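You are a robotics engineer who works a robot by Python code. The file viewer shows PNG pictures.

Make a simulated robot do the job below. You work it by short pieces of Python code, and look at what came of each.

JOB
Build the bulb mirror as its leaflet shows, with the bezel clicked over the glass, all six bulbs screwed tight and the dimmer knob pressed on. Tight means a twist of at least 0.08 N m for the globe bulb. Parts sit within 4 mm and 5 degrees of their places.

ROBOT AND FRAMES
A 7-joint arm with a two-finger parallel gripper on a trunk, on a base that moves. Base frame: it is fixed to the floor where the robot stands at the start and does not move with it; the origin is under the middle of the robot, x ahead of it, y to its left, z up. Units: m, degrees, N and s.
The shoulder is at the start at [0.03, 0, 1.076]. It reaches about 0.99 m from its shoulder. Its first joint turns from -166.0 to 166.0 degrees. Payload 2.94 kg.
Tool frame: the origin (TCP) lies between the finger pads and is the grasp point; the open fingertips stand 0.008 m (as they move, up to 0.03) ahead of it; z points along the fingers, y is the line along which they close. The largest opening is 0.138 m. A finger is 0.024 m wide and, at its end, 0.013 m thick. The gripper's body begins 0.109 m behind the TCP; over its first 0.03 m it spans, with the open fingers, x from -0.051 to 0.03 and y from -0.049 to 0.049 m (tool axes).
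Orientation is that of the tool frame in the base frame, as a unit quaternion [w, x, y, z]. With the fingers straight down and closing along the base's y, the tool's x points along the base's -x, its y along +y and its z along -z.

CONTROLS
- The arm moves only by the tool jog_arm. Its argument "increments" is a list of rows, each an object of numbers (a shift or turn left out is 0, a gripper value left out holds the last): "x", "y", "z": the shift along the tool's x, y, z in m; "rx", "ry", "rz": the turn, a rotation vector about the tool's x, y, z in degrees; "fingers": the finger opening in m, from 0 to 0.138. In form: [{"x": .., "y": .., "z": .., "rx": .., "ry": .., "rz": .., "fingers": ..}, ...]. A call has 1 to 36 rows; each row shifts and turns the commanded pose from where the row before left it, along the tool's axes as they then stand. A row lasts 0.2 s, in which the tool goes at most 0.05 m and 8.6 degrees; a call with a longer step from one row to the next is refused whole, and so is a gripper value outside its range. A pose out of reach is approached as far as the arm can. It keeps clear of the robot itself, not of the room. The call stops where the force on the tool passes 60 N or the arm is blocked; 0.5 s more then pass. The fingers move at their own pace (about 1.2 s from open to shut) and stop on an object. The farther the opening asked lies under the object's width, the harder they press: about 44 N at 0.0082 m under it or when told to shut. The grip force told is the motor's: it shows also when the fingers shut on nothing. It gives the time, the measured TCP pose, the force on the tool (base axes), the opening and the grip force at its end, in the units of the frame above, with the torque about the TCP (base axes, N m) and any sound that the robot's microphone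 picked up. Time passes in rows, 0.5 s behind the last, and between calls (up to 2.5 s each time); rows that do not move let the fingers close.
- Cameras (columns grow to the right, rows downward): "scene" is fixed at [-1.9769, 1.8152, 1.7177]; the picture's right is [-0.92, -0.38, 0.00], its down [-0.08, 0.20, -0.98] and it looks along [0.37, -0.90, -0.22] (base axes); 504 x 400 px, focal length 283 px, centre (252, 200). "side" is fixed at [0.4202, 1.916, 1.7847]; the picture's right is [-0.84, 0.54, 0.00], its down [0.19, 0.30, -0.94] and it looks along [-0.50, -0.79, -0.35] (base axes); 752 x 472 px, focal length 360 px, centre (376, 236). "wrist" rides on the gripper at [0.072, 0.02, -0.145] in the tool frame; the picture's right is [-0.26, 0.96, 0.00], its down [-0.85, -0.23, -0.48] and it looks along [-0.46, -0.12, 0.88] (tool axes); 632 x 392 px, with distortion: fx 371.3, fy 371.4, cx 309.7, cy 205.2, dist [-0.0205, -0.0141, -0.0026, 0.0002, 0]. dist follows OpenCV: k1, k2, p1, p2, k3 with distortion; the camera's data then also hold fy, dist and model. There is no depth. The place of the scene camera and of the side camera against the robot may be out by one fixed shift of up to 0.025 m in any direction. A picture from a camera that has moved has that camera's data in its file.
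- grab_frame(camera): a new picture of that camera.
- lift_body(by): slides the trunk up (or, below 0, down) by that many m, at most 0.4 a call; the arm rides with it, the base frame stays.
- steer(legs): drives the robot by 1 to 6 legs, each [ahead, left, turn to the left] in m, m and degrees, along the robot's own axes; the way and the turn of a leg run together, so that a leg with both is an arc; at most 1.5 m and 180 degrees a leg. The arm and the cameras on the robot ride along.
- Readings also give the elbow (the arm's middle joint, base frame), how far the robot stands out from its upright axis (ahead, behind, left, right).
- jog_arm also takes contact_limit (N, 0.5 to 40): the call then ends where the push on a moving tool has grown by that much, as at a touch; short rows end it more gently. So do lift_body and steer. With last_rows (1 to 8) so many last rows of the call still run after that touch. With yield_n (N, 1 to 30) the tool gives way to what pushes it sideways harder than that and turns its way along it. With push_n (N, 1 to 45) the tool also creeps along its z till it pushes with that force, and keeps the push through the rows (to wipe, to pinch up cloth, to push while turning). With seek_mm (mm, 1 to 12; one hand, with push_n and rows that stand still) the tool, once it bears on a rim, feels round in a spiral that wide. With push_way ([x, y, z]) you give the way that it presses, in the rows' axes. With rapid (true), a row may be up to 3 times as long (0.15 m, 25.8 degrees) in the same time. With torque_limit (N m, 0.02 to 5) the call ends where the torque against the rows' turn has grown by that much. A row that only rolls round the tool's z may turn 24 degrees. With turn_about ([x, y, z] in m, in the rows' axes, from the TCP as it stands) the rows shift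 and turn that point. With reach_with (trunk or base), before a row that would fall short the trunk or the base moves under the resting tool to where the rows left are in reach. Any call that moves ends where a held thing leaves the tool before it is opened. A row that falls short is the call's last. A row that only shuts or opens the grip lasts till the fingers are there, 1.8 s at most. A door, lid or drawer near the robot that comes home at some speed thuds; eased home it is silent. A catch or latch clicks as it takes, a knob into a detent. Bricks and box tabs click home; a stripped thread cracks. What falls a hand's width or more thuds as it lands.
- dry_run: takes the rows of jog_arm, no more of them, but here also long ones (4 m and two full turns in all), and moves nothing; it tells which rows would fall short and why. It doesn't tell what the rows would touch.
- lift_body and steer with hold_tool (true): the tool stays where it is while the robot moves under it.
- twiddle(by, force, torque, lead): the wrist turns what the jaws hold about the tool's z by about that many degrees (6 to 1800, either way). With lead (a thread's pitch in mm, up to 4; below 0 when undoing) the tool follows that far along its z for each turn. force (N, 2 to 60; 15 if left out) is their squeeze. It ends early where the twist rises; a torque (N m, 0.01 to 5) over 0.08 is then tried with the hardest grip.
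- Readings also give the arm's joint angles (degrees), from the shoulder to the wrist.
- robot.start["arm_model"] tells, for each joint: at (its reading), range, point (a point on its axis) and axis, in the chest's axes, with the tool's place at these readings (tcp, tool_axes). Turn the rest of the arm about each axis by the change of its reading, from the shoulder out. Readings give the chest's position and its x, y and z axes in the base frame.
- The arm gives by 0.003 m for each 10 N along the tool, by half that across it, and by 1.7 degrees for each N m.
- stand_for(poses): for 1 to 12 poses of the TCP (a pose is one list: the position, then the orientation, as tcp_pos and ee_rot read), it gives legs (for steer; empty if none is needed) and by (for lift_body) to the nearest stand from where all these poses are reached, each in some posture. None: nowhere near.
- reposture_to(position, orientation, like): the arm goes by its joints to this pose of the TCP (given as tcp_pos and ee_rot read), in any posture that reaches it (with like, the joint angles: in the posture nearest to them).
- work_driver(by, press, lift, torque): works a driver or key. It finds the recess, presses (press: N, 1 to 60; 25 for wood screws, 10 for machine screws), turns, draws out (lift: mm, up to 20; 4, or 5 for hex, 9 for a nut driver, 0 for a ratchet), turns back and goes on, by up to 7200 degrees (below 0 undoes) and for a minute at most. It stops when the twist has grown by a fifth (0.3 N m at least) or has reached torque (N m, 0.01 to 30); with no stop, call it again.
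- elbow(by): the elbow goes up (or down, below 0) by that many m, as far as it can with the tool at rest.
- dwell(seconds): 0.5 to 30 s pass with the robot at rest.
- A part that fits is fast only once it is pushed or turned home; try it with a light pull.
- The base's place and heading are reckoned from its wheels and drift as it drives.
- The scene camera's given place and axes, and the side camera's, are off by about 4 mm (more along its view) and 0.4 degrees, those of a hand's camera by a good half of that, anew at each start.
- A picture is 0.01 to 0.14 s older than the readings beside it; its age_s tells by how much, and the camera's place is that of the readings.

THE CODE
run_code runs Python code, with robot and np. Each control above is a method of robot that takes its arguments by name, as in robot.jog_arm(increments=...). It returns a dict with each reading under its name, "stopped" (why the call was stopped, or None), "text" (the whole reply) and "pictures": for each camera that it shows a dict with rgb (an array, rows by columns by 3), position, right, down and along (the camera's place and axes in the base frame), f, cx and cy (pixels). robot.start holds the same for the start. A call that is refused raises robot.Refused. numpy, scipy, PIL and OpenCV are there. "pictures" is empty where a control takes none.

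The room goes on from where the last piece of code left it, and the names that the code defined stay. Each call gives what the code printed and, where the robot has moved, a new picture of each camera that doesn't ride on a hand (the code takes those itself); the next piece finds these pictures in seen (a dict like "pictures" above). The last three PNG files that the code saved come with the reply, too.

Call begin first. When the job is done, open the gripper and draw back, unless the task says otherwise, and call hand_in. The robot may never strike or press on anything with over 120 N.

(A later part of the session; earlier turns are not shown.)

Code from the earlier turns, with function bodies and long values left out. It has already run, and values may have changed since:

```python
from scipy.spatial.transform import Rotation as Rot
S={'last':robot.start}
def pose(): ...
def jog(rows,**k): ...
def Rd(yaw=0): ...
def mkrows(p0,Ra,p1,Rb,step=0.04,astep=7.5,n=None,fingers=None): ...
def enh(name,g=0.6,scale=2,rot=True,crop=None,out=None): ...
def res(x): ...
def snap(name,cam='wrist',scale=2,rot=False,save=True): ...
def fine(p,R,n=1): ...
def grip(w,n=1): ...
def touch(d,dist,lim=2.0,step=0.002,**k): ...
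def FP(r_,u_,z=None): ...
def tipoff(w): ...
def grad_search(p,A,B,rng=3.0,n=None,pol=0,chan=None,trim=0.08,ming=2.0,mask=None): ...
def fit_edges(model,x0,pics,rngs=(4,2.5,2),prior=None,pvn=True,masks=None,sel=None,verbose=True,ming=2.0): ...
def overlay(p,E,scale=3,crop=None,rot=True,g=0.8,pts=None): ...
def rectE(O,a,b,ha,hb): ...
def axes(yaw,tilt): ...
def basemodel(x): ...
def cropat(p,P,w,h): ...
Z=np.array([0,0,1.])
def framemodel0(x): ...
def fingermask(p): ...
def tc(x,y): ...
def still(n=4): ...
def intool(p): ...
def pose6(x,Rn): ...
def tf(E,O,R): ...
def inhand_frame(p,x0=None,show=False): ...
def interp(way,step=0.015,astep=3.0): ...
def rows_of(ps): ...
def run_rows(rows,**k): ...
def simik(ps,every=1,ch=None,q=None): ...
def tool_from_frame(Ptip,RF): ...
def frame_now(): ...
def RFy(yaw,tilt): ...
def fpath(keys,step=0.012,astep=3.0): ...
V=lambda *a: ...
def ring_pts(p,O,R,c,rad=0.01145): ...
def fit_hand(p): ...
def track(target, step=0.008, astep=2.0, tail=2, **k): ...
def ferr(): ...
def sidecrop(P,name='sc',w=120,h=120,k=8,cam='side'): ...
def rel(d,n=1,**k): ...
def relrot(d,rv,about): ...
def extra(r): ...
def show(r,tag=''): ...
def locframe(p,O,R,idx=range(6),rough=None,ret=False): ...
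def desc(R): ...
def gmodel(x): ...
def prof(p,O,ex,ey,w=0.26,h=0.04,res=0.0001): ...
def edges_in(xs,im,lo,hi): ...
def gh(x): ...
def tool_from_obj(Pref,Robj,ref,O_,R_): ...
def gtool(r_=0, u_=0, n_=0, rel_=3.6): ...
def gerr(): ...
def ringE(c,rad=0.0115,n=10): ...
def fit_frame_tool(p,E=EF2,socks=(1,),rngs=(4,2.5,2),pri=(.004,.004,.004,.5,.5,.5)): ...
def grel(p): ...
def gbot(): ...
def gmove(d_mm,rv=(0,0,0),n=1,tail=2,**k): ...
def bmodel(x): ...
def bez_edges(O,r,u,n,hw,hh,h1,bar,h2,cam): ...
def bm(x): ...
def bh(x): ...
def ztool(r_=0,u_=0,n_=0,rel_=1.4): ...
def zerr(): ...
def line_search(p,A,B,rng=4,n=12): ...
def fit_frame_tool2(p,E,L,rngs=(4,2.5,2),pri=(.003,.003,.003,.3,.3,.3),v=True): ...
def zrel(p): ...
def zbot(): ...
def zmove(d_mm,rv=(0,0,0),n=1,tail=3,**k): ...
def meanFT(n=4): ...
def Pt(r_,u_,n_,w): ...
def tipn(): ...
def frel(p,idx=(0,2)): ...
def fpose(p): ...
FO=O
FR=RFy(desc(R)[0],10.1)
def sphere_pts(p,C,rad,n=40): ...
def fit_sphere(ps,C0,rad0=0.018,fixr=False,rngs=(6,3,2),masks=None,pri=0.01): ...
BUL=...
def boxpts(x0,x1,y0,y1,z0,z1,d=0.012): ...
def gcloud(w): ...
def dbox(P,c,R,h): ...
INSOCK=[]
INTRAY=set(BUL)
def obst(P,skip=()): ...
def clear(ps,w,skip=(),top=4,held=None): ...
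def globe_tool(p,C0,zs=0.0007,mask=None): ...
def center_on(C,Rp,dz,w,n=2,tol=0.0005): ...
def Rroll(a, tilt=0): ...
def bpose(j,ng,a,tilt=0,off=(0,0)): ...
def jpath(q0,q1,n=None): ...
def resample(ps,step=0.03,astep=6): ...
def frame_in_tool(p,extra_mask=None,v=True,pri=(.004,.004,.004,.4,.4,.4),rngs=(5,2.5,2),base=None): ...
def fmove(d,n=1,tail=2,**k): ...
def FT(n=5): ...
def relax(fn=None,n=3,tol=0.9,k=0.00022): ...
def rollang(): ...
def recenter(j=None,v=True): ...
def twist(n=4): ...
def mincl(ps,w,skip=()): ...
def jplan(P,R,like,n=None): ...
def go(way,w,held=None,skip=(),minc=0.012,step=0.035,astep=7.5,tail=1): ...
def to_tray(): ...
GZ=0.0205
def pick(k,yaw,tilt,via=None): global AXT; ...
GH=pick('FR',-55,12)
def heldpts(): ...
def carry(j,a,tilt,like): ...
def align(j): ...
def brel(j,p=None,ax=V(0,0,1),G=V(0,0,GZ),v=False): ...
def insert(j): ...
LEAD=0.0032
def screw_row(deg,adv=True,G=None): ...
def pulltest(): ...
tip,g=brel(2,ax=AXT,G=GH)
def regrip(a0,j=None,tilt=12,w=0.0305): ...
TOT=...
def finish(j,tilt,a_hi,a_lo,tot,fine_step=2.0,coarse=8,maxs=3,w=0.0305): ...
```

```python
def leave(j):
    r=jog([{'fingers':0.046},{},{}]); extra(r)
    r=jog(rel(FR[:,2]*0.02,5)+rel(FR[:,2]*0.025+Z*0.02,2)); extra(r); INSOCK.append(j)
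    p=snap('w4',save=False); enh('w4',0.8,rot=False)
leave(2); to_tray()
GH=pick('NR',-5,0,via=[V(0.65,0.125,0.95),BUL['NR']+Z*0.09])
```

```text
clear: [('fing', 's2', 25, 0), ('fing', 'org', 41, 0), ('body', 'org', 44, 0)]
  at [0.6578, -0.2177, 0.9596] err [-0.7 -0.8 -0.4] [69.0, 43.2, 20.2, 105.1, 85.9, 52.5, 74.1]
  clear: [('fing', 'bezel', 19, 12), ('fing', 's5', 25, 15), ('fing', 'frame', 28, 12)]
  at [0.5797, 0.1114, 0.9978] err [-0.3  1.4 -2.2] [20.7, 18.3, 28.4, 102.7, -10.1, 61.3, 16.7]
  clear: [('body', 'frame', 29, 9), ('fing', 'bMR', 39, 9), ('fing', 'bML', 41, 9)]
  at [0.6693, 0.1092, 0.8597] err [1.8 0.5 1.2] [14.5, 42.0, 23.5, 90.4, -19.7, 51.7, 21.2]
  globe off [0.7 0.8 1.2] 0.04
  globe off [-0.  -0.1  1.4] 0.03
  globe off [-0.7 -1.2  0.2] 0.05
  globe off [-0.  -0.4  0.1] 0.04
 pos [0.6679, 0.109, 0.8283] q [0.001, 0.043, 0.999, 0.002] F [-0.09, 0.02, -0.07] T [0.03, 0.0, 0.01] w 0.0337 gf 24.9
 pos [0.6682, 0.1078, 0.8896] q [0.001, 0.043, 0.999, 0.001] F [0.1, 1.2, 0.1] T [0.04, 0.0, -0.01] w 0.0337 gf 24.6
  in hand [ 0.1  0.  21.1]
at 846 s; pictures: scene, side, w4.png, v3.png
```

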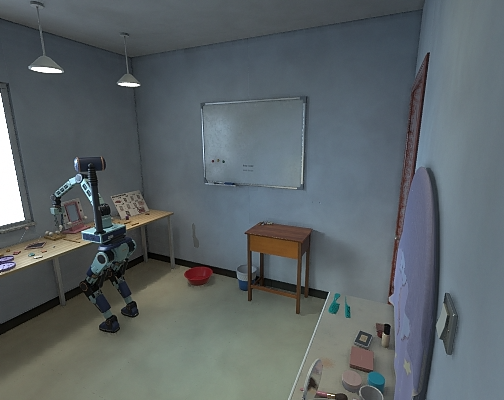

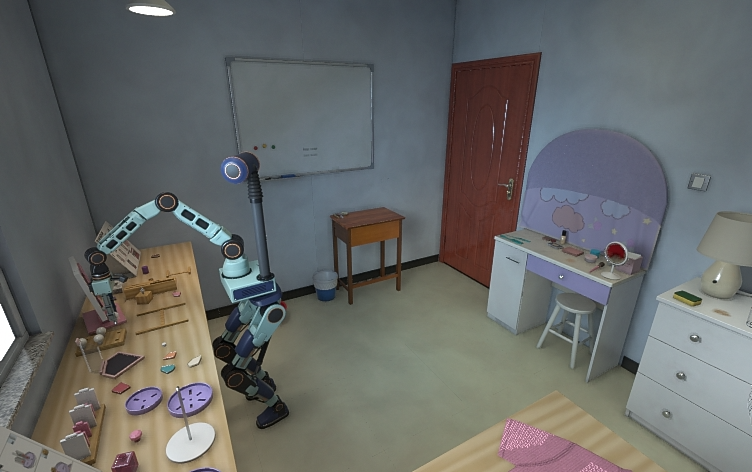

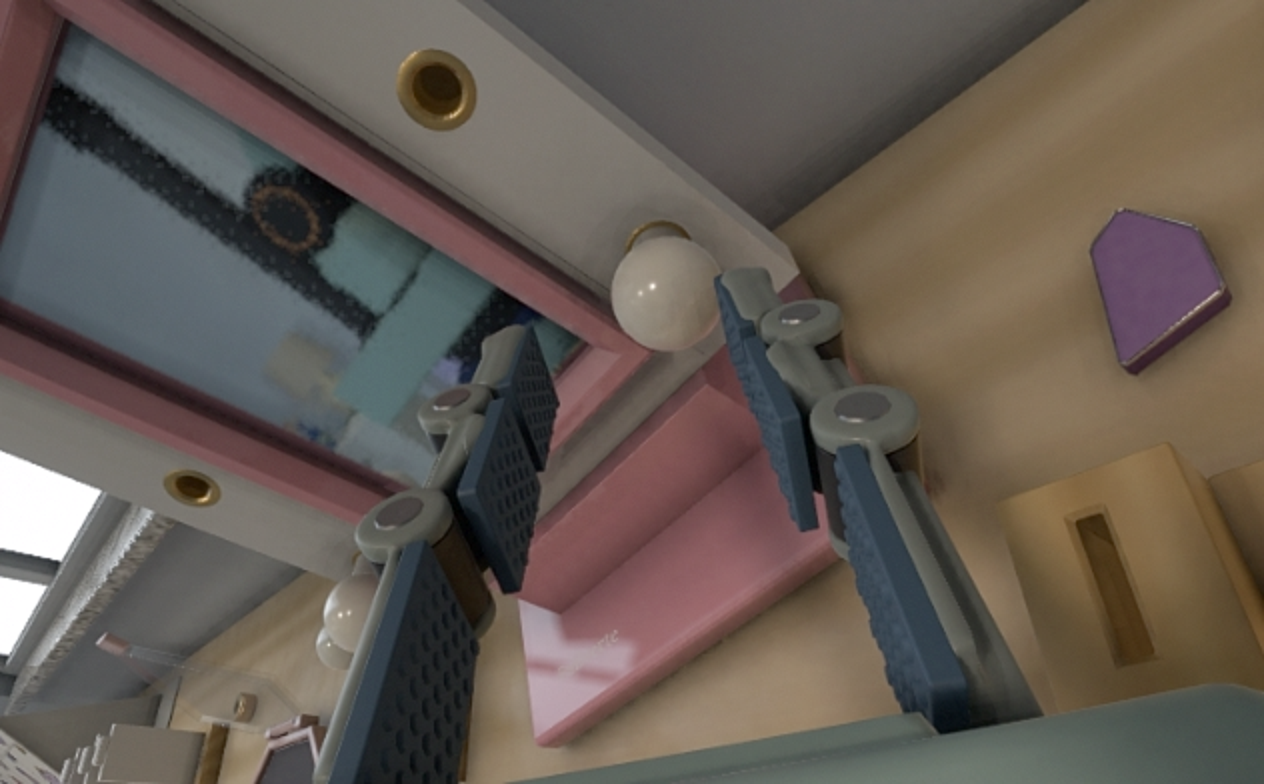

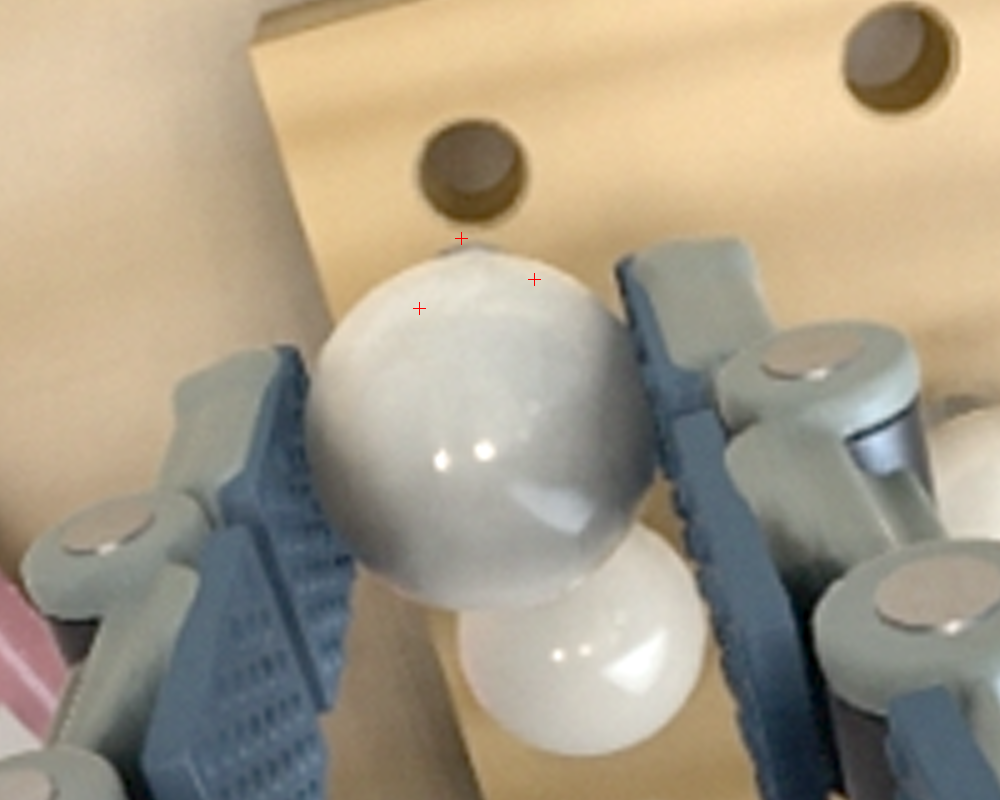

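```python
_jplan=jplan
def jplan(P,R,like,n=None):
    jp,q=_jplan(P,R,like,n); out=[]
    N=len(jp)-1
    for i,(p,R_) in enumerate(jp):
        n_=FR[:,2]@(p+R_[:,2]*0.06-FO); need=max(0,0.065-n_)*min(1,4*i/N,4*(N-i)/N)
        out.append((p+FR[:,2]*need,R_))
    return out,q
def start(j,deg=150):
    relax(fn=1.5,n=3); a0=rollang(); tot=0
    for k in range(3):
        a=rollang(); r=jog([screw_row(deg/15)]*5); extra(r); tot+=(a-rollang())%360; F=relax(fn=1.5,n=2); print('  roll',round(rollang()),np.round(F,1),r['joint angles'])
    ok=pulltest(); tip,g=brel(j,ax=AXT,G=GH); print('  globe',np.round(g*1000,1),'engaged',ok); return tot,ok
carry(4,150,0,[15,30,-15,140,135,80,-50]); align(4)
assert insert(4)
TOT,ok=start(4); print(TOT)
```

```text
clear: [('body', 'frame', 30, 0), ('held', 'bMR', 40, 0), ('held', 'tray', 49, 0)]
  at [0.5781, 0.1109, 0.9982] err [-1.9  0.9 -1.8] [21.4, 18.5, 29.1, 102.5, -10.0, 61.8, 16.5]
  clear: [('held', 'frame', 57, 30), ('held', 'bezel', 60, 31), ('fing', 's5', 69, 31)]
  at [0.6113, -0.0174, 0.9702] err [ 1.6 -0.8  0.2] [70.6, 38.6, 37.4, 144.6, 133.5, 61.1, -73.2]
  clear: [('held', 'bezel', 33, 2), ('held', 'frame', 35, 2), ('fing', 's5', 47, 2)]
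  at [0.6414, -0.01, 0.9627] err [ 2.7  0.9 -0.7] [66.0, 41.2, 37.5, 140.8, 137.4, 60.0, -74.5]
  tip [-2.5  1.8 32.3] globe [-2.6  2.1 72.3]
  tip [ 0.7 -0.3 12.8] globe [ 0.7 -0.  52.8]
  tip [-0.5  0.3  3.9] globe [-0.6  0.6 43.9]
  in [ 2.  -0.8 -0.1] tip [-0.7  0.7 -4. ] globe [-0.8  0.8 36. ]
  roll 100 [-1.  -0.6  0. ] [73.7, 53.8, 51.2, 134.8, 142.2, 49.3, -37.5]
  roll 50 [-2.5 -2.3 -0.3] [83.4, 67.5, 63.1, 134.9, 149.4, 40.6, -6.8]
  roll 0 [-0.8  0.  -0.3] [84.5, 70.5, 65.3, 134.8, 152.4, 39.3, 37.8]
  pull 3 [ 0.5 -0.1 -2.3]
  globe [-0.4  0.3 32.6] engaged True
150.10146422693538
at 887 s; pictures: scene, side, w2.png
```

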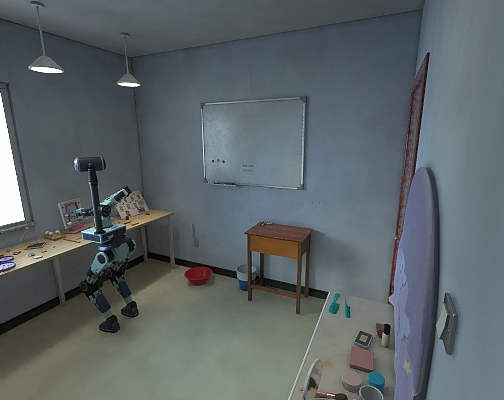

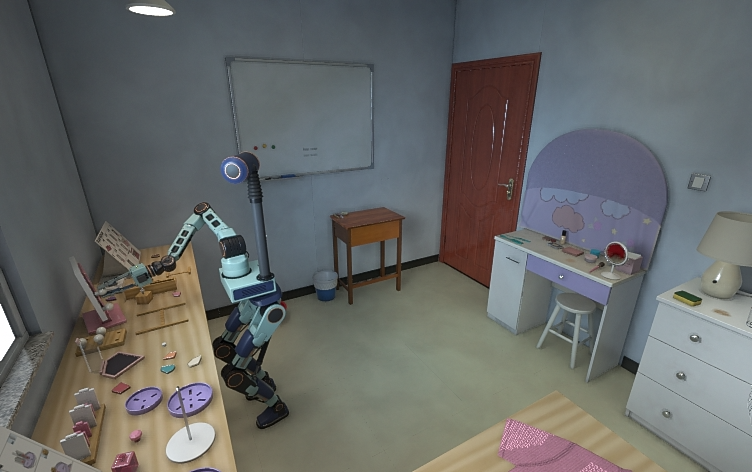

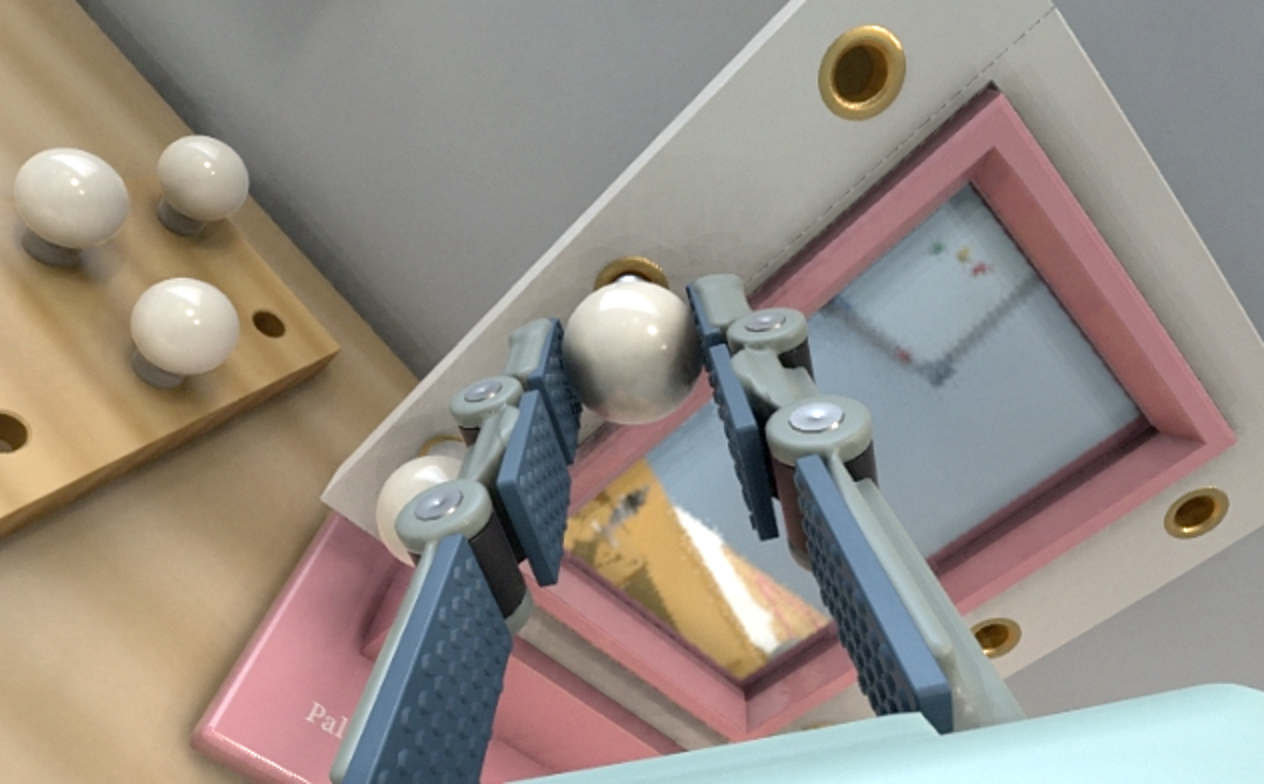

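```python
def runin(j,tot,a_hi=150,a_lo=-10,upto=800):
    while tot<upto-20:
        gs=regrip(a_hi,j,0); a0=rollang(); d=min(a_hi-a_lo,upto-tot); n=int(np.ceil(d/8))
        r=jog([screw_row(d/n)]*n,torque_limit=0.08); extra(r); t,F=twist(3); tot+=(a0-rollang())%360
        print('  globe',np.round(gs*1000,1),'total',round(tot),'twist',round(t,3),np.round(F,1),r['joint angles'])
        if t>0.06: break
    return tot
TOT=runin(4,TOT); print(finish(4,0,150,-10,TOT,fine_step=1.6))
```

```text
globe [-0.   0.2 33.3] total 310 twist -0.019 [-5.7  0.1 -0.9] [85.5, 72.7, 66.4, 134.4, 152.9, 37.6, 45.8]
  globe [ 0.   0.1 31.9] total 471 twist -0.004 [-5.7  2.1  1.5] [84.7, 71.5, 65.8, 134.1, 152.2, 38.1, 47.0]
  globe [ 0.   0.  30.8] total 631 twist 0.021 [-4.   0.9  1.2] [83.9, 70.4, 65.2, 134.4, 152.7, 39.5, 48.3]
  globe [ 0.1 -0.  29.4] total 791 twist 0.014 [-2.6 -0.2  2.9] [83.0, 69.1, 64.3, 134.0, 151.6, 39.9, 49.9]
 regrip: globe [-0.   0.2 28.3] gf 13.6
 regrip: globe [-0.   0.1 27.1] gf 12.8
[(799, 0.006), (807, -0.013), (815, 0.01), (823, -0.007), (831, 0.016), (839, -0.001), (847, 0.009), (855, -0.004), (863, -0.014), (871, 0.006), (879, -0.021), (887, -0.012), (895, 0.009), (903, -0.023), (911, 0.016), (919, 0.013), (927, -0.002), (935, -0.013), (944, -0.026), (951, -0.013), (959, -0.005), (967, 0.052), (975, 0.013), (983, 0.12), (984, 0.128), (986, 0.16), (987, 0.181)]
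(np.float64(987.2053061160217), 0.18130131886740952)
at 996 s; pictures: scene, side
```

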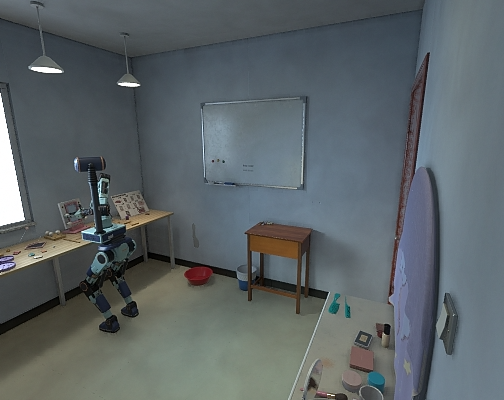

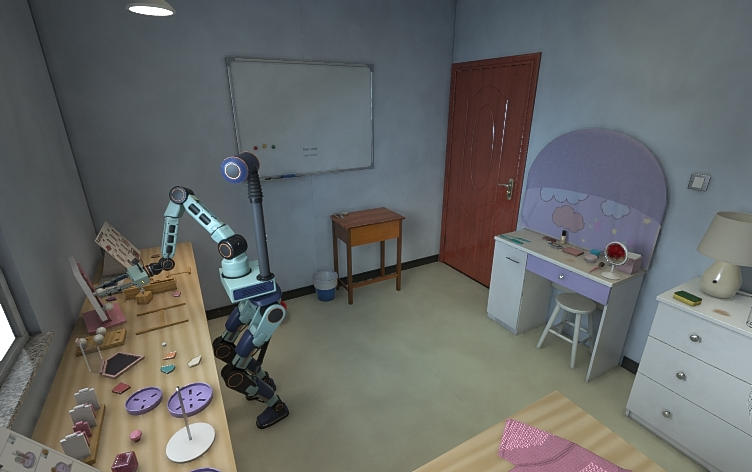

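```python
leave(4); to_tray()
GH=pick('ML',-5,0,via=[V(0.68,0.16,0.96),BUL['ML']+Z*0.09])
carry(1,150,0,[50,35,10,120,125,60,-50]); align(1)
```

```text
clear: [('fing', 's4', 23, 0), ('fing', 'bezel', 57, 0), ('fing', 'frame', 66, 0)]
  at [0.6324, -0.0126, 0.9816] err [-0.6  2.3 -0.4] [61.3, 34.2, 31.1, 142.2, 135.5, 62.5, -30.5]
  clear: [('fing', 's4', 29, 1), ('fing', 'bezel', 59, 1), ('fing', 'frame', 63, 2)]
  at [0.5813, 0.1095, 1.003] err [ 1.3 -0.5  3. ] [13.7, 17.3, 19.5, 102.0, -6.6, 61.6, 13.5]
  clear: [('fing', 'bMR', 15, 11), ('fing', 'bFL', 39, 11), ('fing', 'lid', 40, 11)]
  at [0.7341, 0.1636, 0.856] err [ 1.1  0.3 -2.5] [2.9, 51.7, 17.2, 70.3, -15.6, 60.4, 21.3]
  globe off [ 1.  -0.5 -1.2] 0.05
  globe off [-0.2  0.1 -0.6] 0.04
  globe off [-0.9  1.1 -1.2] 0.04
  globe off [-0.5 -0.   0.4] 0.04
 pos [0.7322, 0.1633, 0.8288] q [-0.002, 0.043, 0.999, -0.001] F [-0.16, 0.12, 0.06] T [0.0, 0.02, 0.0] w 0.0334 gf 20.9
 pos [0.7322, 0.1638, 0.8876] q [-0.002, 0.043, 0.999, -0.001] F [0.4, -0.8, -0.4] T [-0.01, -0.03, -0.02] w 0.0334 gf 20.5
  in hand [-0.7 -0.  20.9]
  clear: [('held', 'bMR', 40, 0), ('fing', 'bMR', 40, 0), ('held', 'bFL', 42, 0)]
  at [0.5793, 0.1113, 1.0012] err [-0.7  1.3  1.2] [13.7, 17.2, 19.4, 102.3, -6.0, 61.4, 13.1]
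  clear: [('held', 's4', 18, 18), ('fing', 's4', 37, 17), ('held', 'bezel', 39, 21)]
  at [0.6502, -0.2183, 0.9691] err [ 1.3 -3.5 -0.9] [75.3, 45.7, 26.3, 113.1, 101.7, 55.1, -41.3]
  clear: [('held', 'bezel', 33, 2), ('held', 'frame', 35, 2), ('fing', 's2', 47, 2)]
  at [0.6763, -0.2065, 0.9646] err [-1.6  2.6  1.2] [72.3, 47.3, 27.2, 111.5, 104.8, 53.1, -42.9]
  tip [-3.4  1.7 35.6] globe [-3.4  1.8 75.6]
  tip [ 0.8  1.3 10.5] globe [ 0.8  1.3 50.5]
  tip [-1.   0.2  4.6] globe [-1.   0.3 44.6]
  tip [ 0.4 -0.1  5. ] globe [ 0.4 -0.  45. ]
at 1031 s; pictures: scene, side, w4.png, v3.png, w2.png
```

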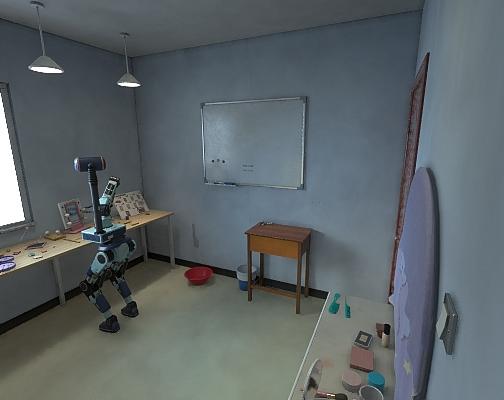

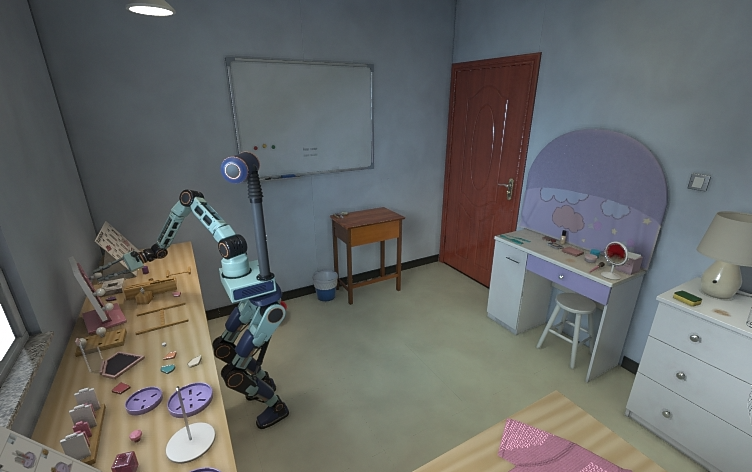

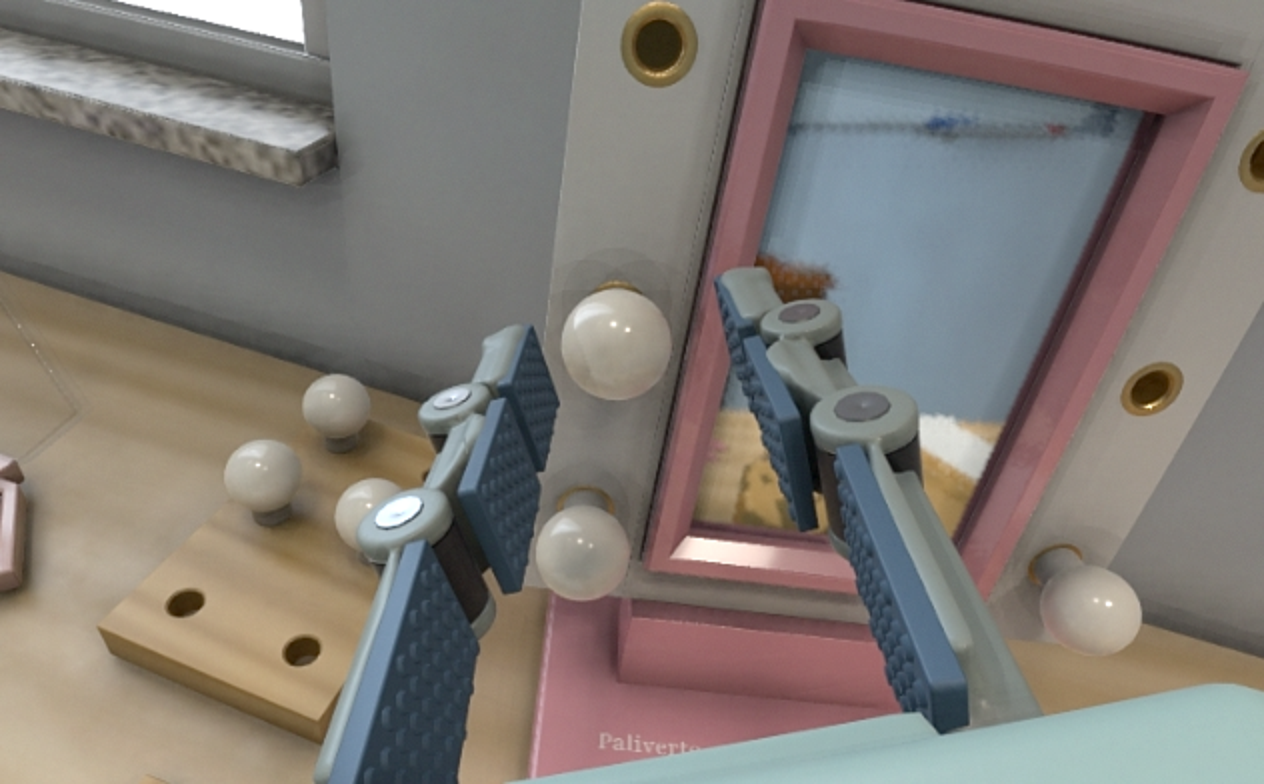

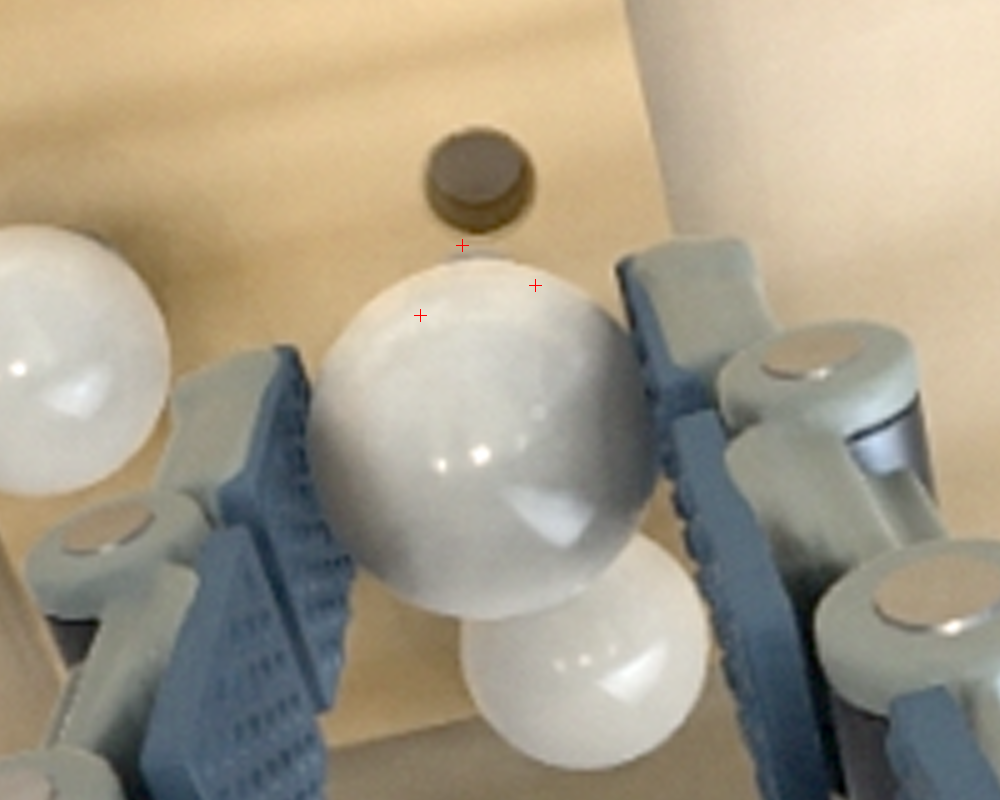

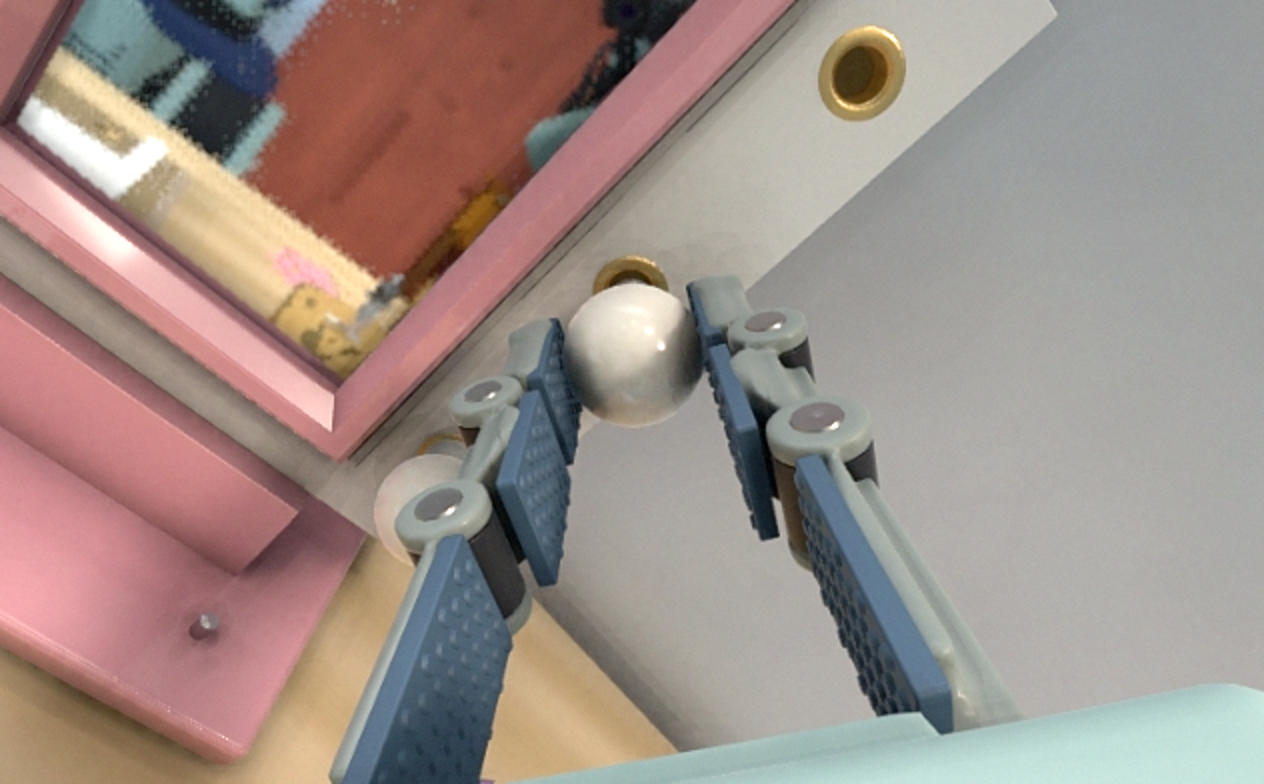

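```python
print(pose(), INSOCK, INTRAY)
```

```text
(array([ 0.7068, -0.2051,  0.9569]), array([[-0.082 ,  0.2463,  0.9657],
       [ 0.8679, -0.4587,  0.1907],
       [ 0.49  ,  0.8537, -0.1762]])) [5, 2, 4] {'FL', 'MR'}
at 1031 s; pictures: none, as the robot has not moved
```

```python
assert insert(1)
TOT,ok=start(1)
```

```text
in [ 0.5 -0.4  2.2] tip [ 0.3 -0.2 -6. ] globe [ 0.3 -0.2 34. ]
  roll 100 [-1.7 -1.   3.2] [72.2, 53.0, 33.5, 105.9, 105.1, 46.4, 6.1]
  roll 50 [0.1 0.  2. ] [76.2, 55.7, 39.1, 105.7, 102.9, 42.2, 54.5]
  roll 0 [-1.6  0.   2.4] [79.4, 58.1, 43.8, 105.7, 101.2, 38.6, 103.4]
  pull 4 [ 2.1  0.2 -1.6]
  globe [-0.4  0.4 32.4] engaged True
at 1058 s; pictures: scene, side
```

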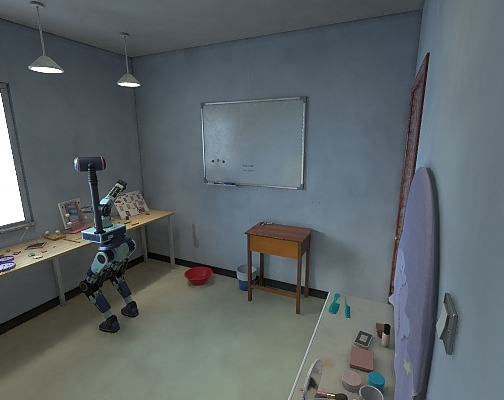

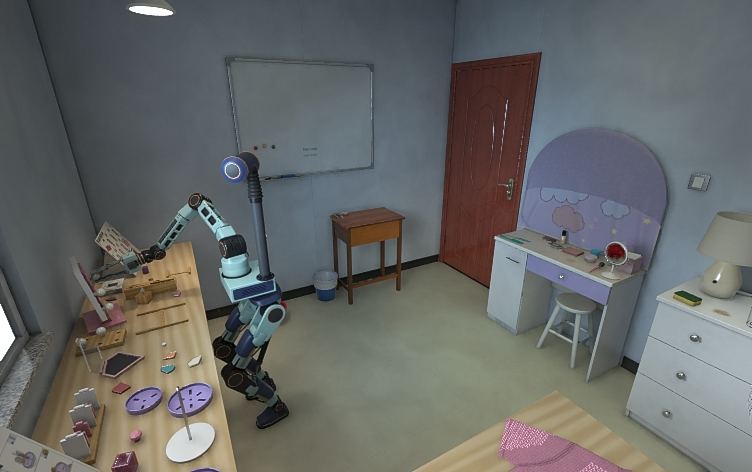

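```python
TOT=runin(1,TOT)
print(finish(1,0,150,-10,TOT,fine_step=1.6))
```

```text
globe [ 0.8 -0.6 30.7] total 311 twist 0.02 [-4.4  0.7  0.2] [79.8, 59.0, 44.9, 105.1, 100.3, 37.5, 113.3]
  globe [ 0.1 -0.  32.1] total 471 twist 0.007 [-5.9  0.4  2.6] [79.3, 58.7, 44.5, 105.0, 100.5, 38.0, 113.4]
  globe [ 0.6 -1.  28.5] total 631 twist -0.007 [-2.8  1.6  1. ] [79.7, 58.3, 44.7, 105.6, 101.5, 37.6, 112.8]
  globe [-0.1 -0.1 29.9] total 791 twist 0.037 [-2.7  1.6  0.8] [79.8, 58.6, 45.2, 105.6, 101.7, 37.2, 112.4]
 regrip: globe [ 0.2 -0.1 28.3] gf 13.1
[(799, -0.011), (807, -0.026), (815, 0.027), (823, 0.001), (831, 0.002), (839, 0.006), (847, 0.015), (855, 0.031), (863, 0.017), (871, 0.008), (879, 0.05), (887, 0.069), (888, 0.118), (890, 0.125), (892, 0.136), (894, 0.125), (895, 0.149), (897, 0.148), (898, 0.127), (900, 0.126), (901, 0.185)]
(np.float64(901.288617214163), 0.1854821515693572)
at 1156 s; pictures: scene, side
```

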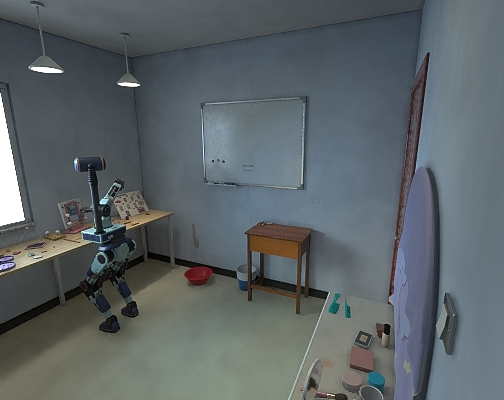

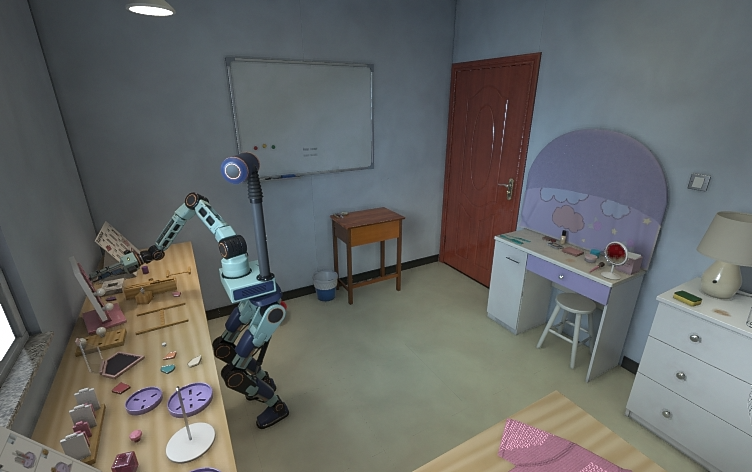

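```python
leave(1); to_tray(); p=snap('w5',save=False); enh('w5',0.8,rot=False); print(BUL)
```

```text
clear: [('fing', 's1', 22, 0), ('fing', 'bezel', 57, 0), ('fing', 's2', 60, 0)]
  at [0.6718, -0.2115, 0.983] err [ 0.3 -1.   2.1] [82.7, 49.0, 39.6, 112.2, 99.9, 45.0, 68.3]
  clear: [('fing', 's1', 17, 2), ('fing', 's4', 23, 15), ('fing', 's5', 40, 16)]
  at [0.5777, 0.1107, 0.9991] err [-2.3  0.7 -0.9] [27.5, 19.5, 37.0, 102.8, -13.4, 62.1, 19.3]
{'NL': array([0.673 , 0.1688, 0.808 ]), 'NR': array([0.6675, 0.1087, 0.808 ]), 'ML': array([0.733 , 0.1633, 0.808 ]), 'MR': array([0.7275, 0.1035, 0.808 ]), 'FL': array([0.7932, 0.158 , 0.808 ]), 'FR': array([0.788 , 0.0977, 0.808 ])}
at 1169 s; pictures: scene, side, w4.png, w5.png
```

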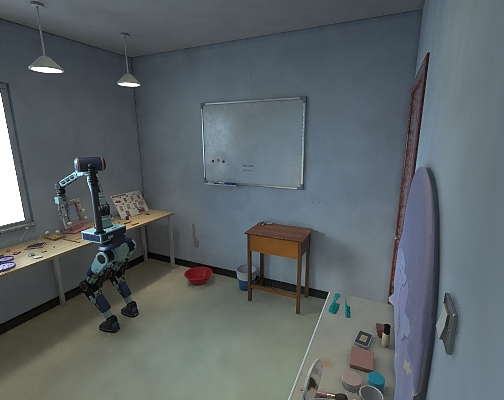

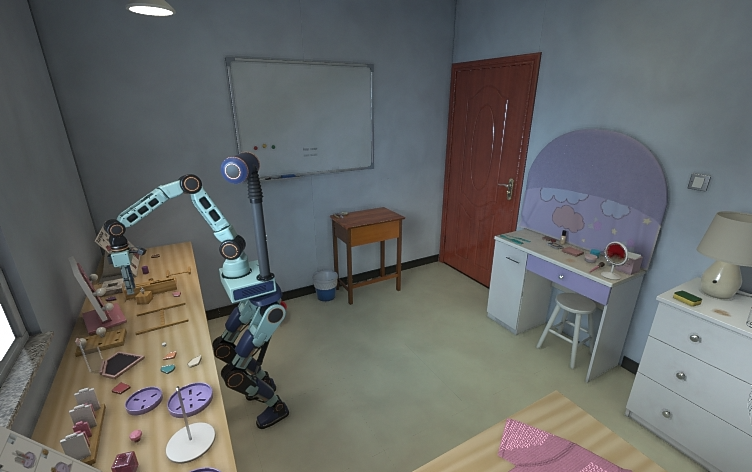

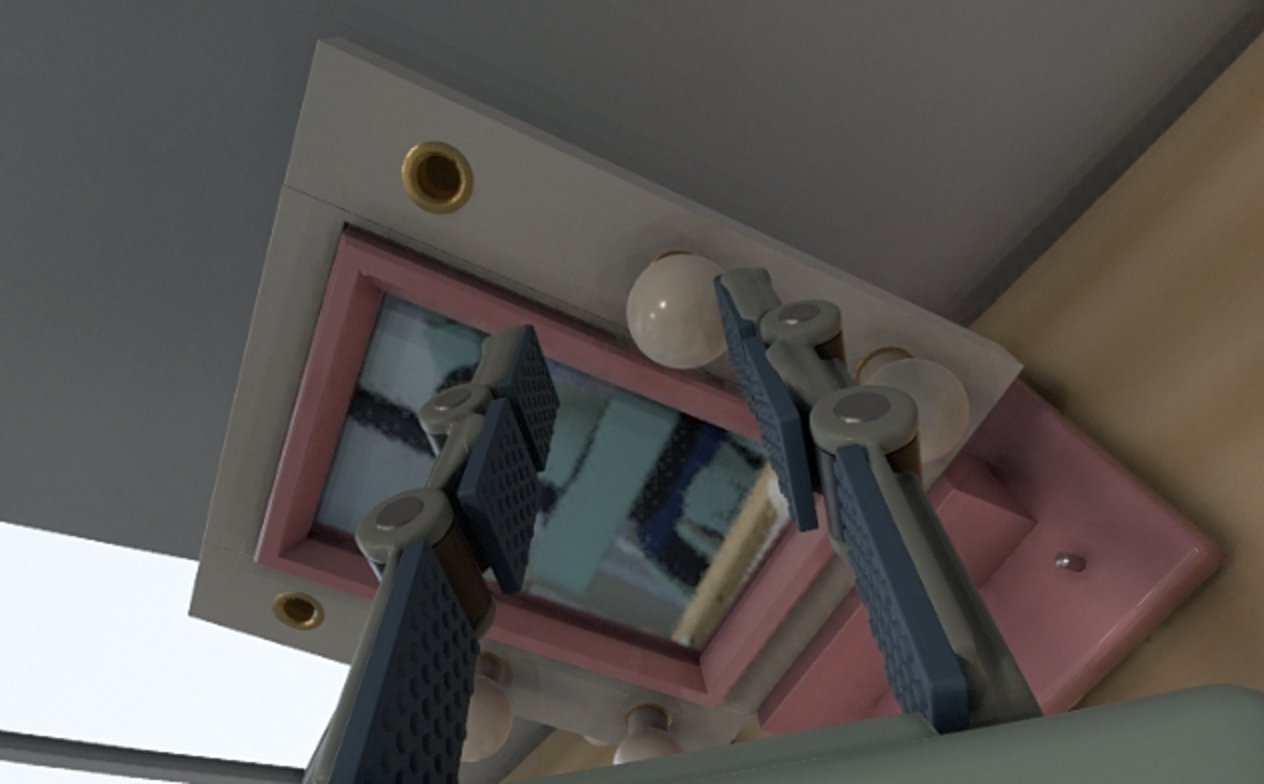

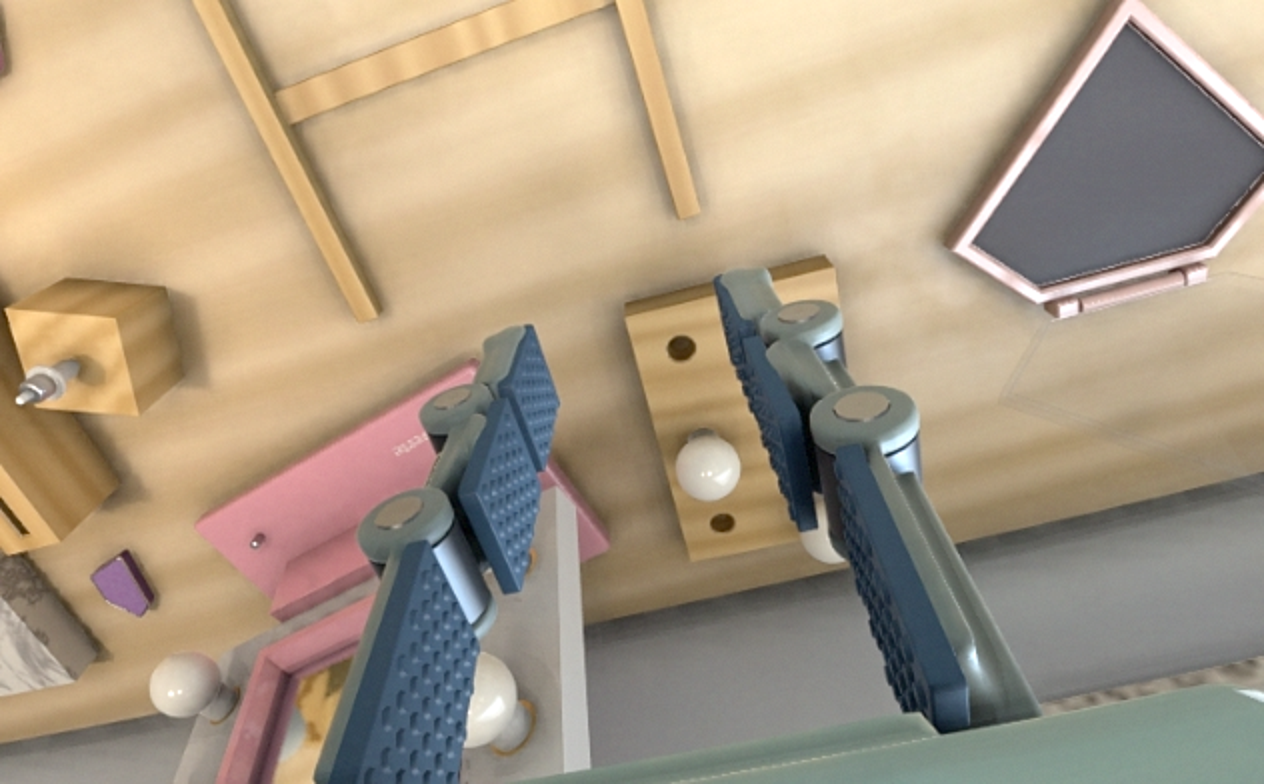

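```python
Rp=Rd(-5); Pp=BUL['MR']-Rp[:,2]*GZ
for P in [V(0.68,0.14,0.96),BUL['MR']+Z*0.09,Pp+Z*0.03,Pp]:
    print(np.round(P,3),clear([(P,Rp)],0.043,skip=('bMR',)))
```

```text
  clear: [('body', 'frame', 56, 0), ('fing', 'frame', 73, 0), ('fing', 'lid', 74, 0), ('fing', 's4', 80, 0)]
[0.68 0.14 0.96] 0.05575882492686547
  clear: [('body', 'frame', 13, 0), ('fing', 'frame', 19, 0), ('wrist', 'frame', 28, 0), ('fing', 's4', 41, 0)]
[0.728 0.104 0.898] 0.013034473632470345
  clear: [('body', 'frame', 13, 0), ('fing', 'frame', 19, 0), ('wrist', 'frame', 24, 0), ('fing', 's4', 37, 0)]
[0.728 0.104 0.858] 0.01327093892298272
  clear: [('body', 'frame', 15, 0), ('fing', 'tray', 18, 0), ('fing', 'frame', 19, 0), ('wrist', 'frame', 24, 0)]
[0.728 0.104 0.828] 0.015167017813236087
at 1169 s; pictures: none, as the robot has not moved
```

```python
GH=pick('MR',-5,0,via=[V(0.68,0.14,0.96),BUL['MR']+V(0,0.004,0.09)])
```

```text
clear: [('body', 'frame', 13, 11), ('fing', 'frame', 19, 11), ('wrist', 'frame', 24, 11)]
  at [0.7288, 0.1024, 0.8593] err [ 1.3 -1.1  0.8] [15.5, 51.8, 28.8, 73.9, -25.8, 60.6, 22.2]
  globe off [0.5 0.5 0.7] 0.04
  globe off [-0.7  0.7 -0.5] 0.05
  globe off [-0.4  0.3 -0.3] 0.04
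 pos [0.7283, 0.1047, 0.8281] q [0.0, 0.045, 0.999, -0.001] F [-0.07, 0.08, 0.05] T [0.02, 0.0, 0.02] w 0.0335 gf 23.6
 pos [0.7279, 0.1035, 0.888] q [0.0, 0.045, 0.999, -0.001] F [-0.1, -0.5, -0.1] T [-0.06, -0.01, 0.0] w 0.0335 gf 23.8
  in hand [-0.9  0.  20.2]
at 1181 s; pictures: scene, side, v3.png
```

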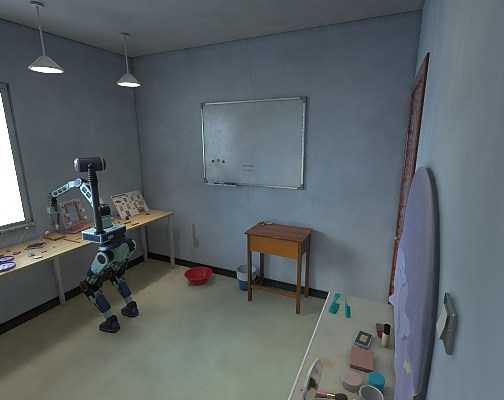

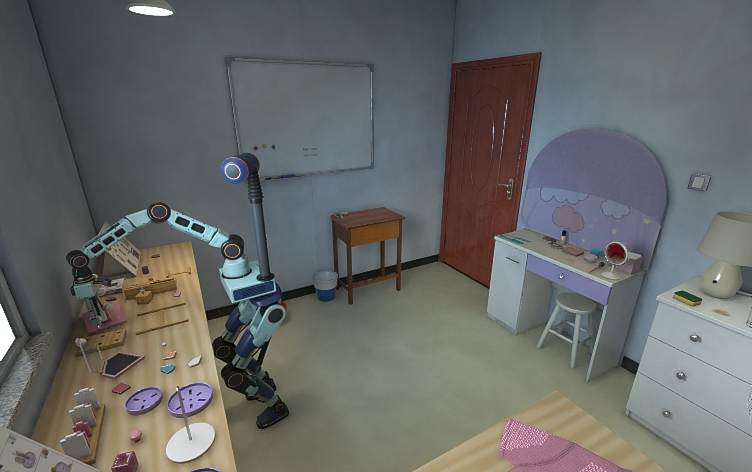

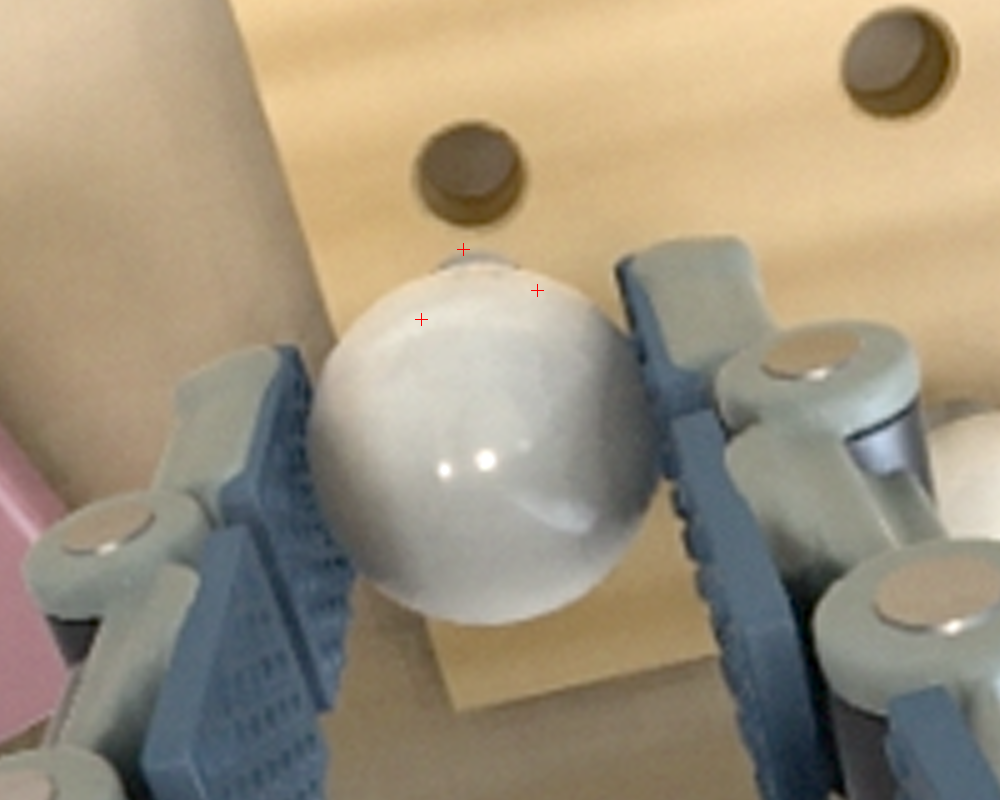

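```python
carry(3,150,0,[15,30,-15,140,135,80,-50]); align(3); print(S['last']['joint angles'])
```

```text
clear: [('body', 'frame', 13, 0), ('fing', 'frame', 19, 0), ('wrist', 'frame', 25, 0)]
  at [0.5797, 0.1102, 0.9996] err [-0.3  0.2 -0.4] [28.3, 19.9, 37.7, 102.3, -13.4, 62.4, 19.6]
  clear: [('held', 'frame', 57, 30), ('held', 'bezel', 59, 31), ('fing', 's4', 68, 31)]
  at [0.6268, -0.0132, 1.0505] err [ 2.4  0.5 -1.9] [81.5, 24.5, 53.1, 143.7, 134.4, 52.0, -59.3]
  clear: [('held', 'bezel', 33, 2), ('held', 'frame', 35, 2), ('fing', 's4', 47, 2)]
  at [0.6526, -0.0068, 1.0473] err [-0.7  1.2  0.2] [76.1, 27.1, 51.9, 140.3, 138.4, 49.6, -62.0]
  tip [-2.3  0.7 35.8] globe [-2.3  0.8 75.8]
  tip [ 0.3  1.2 12.7] globe [ 0.3  1.3 52.7]
  tip [0.4 0.7 5. ] globe [ 0.5  0.9 45. ]
  tip [-0.1  0.1  5. ] globe [-0.   0.2 45. ]
[71.1, 31.3, 50.8, 135.8, 142.1, 47.3, -65.6]
at 1195 s; pictures: scene, side, w2.png
```

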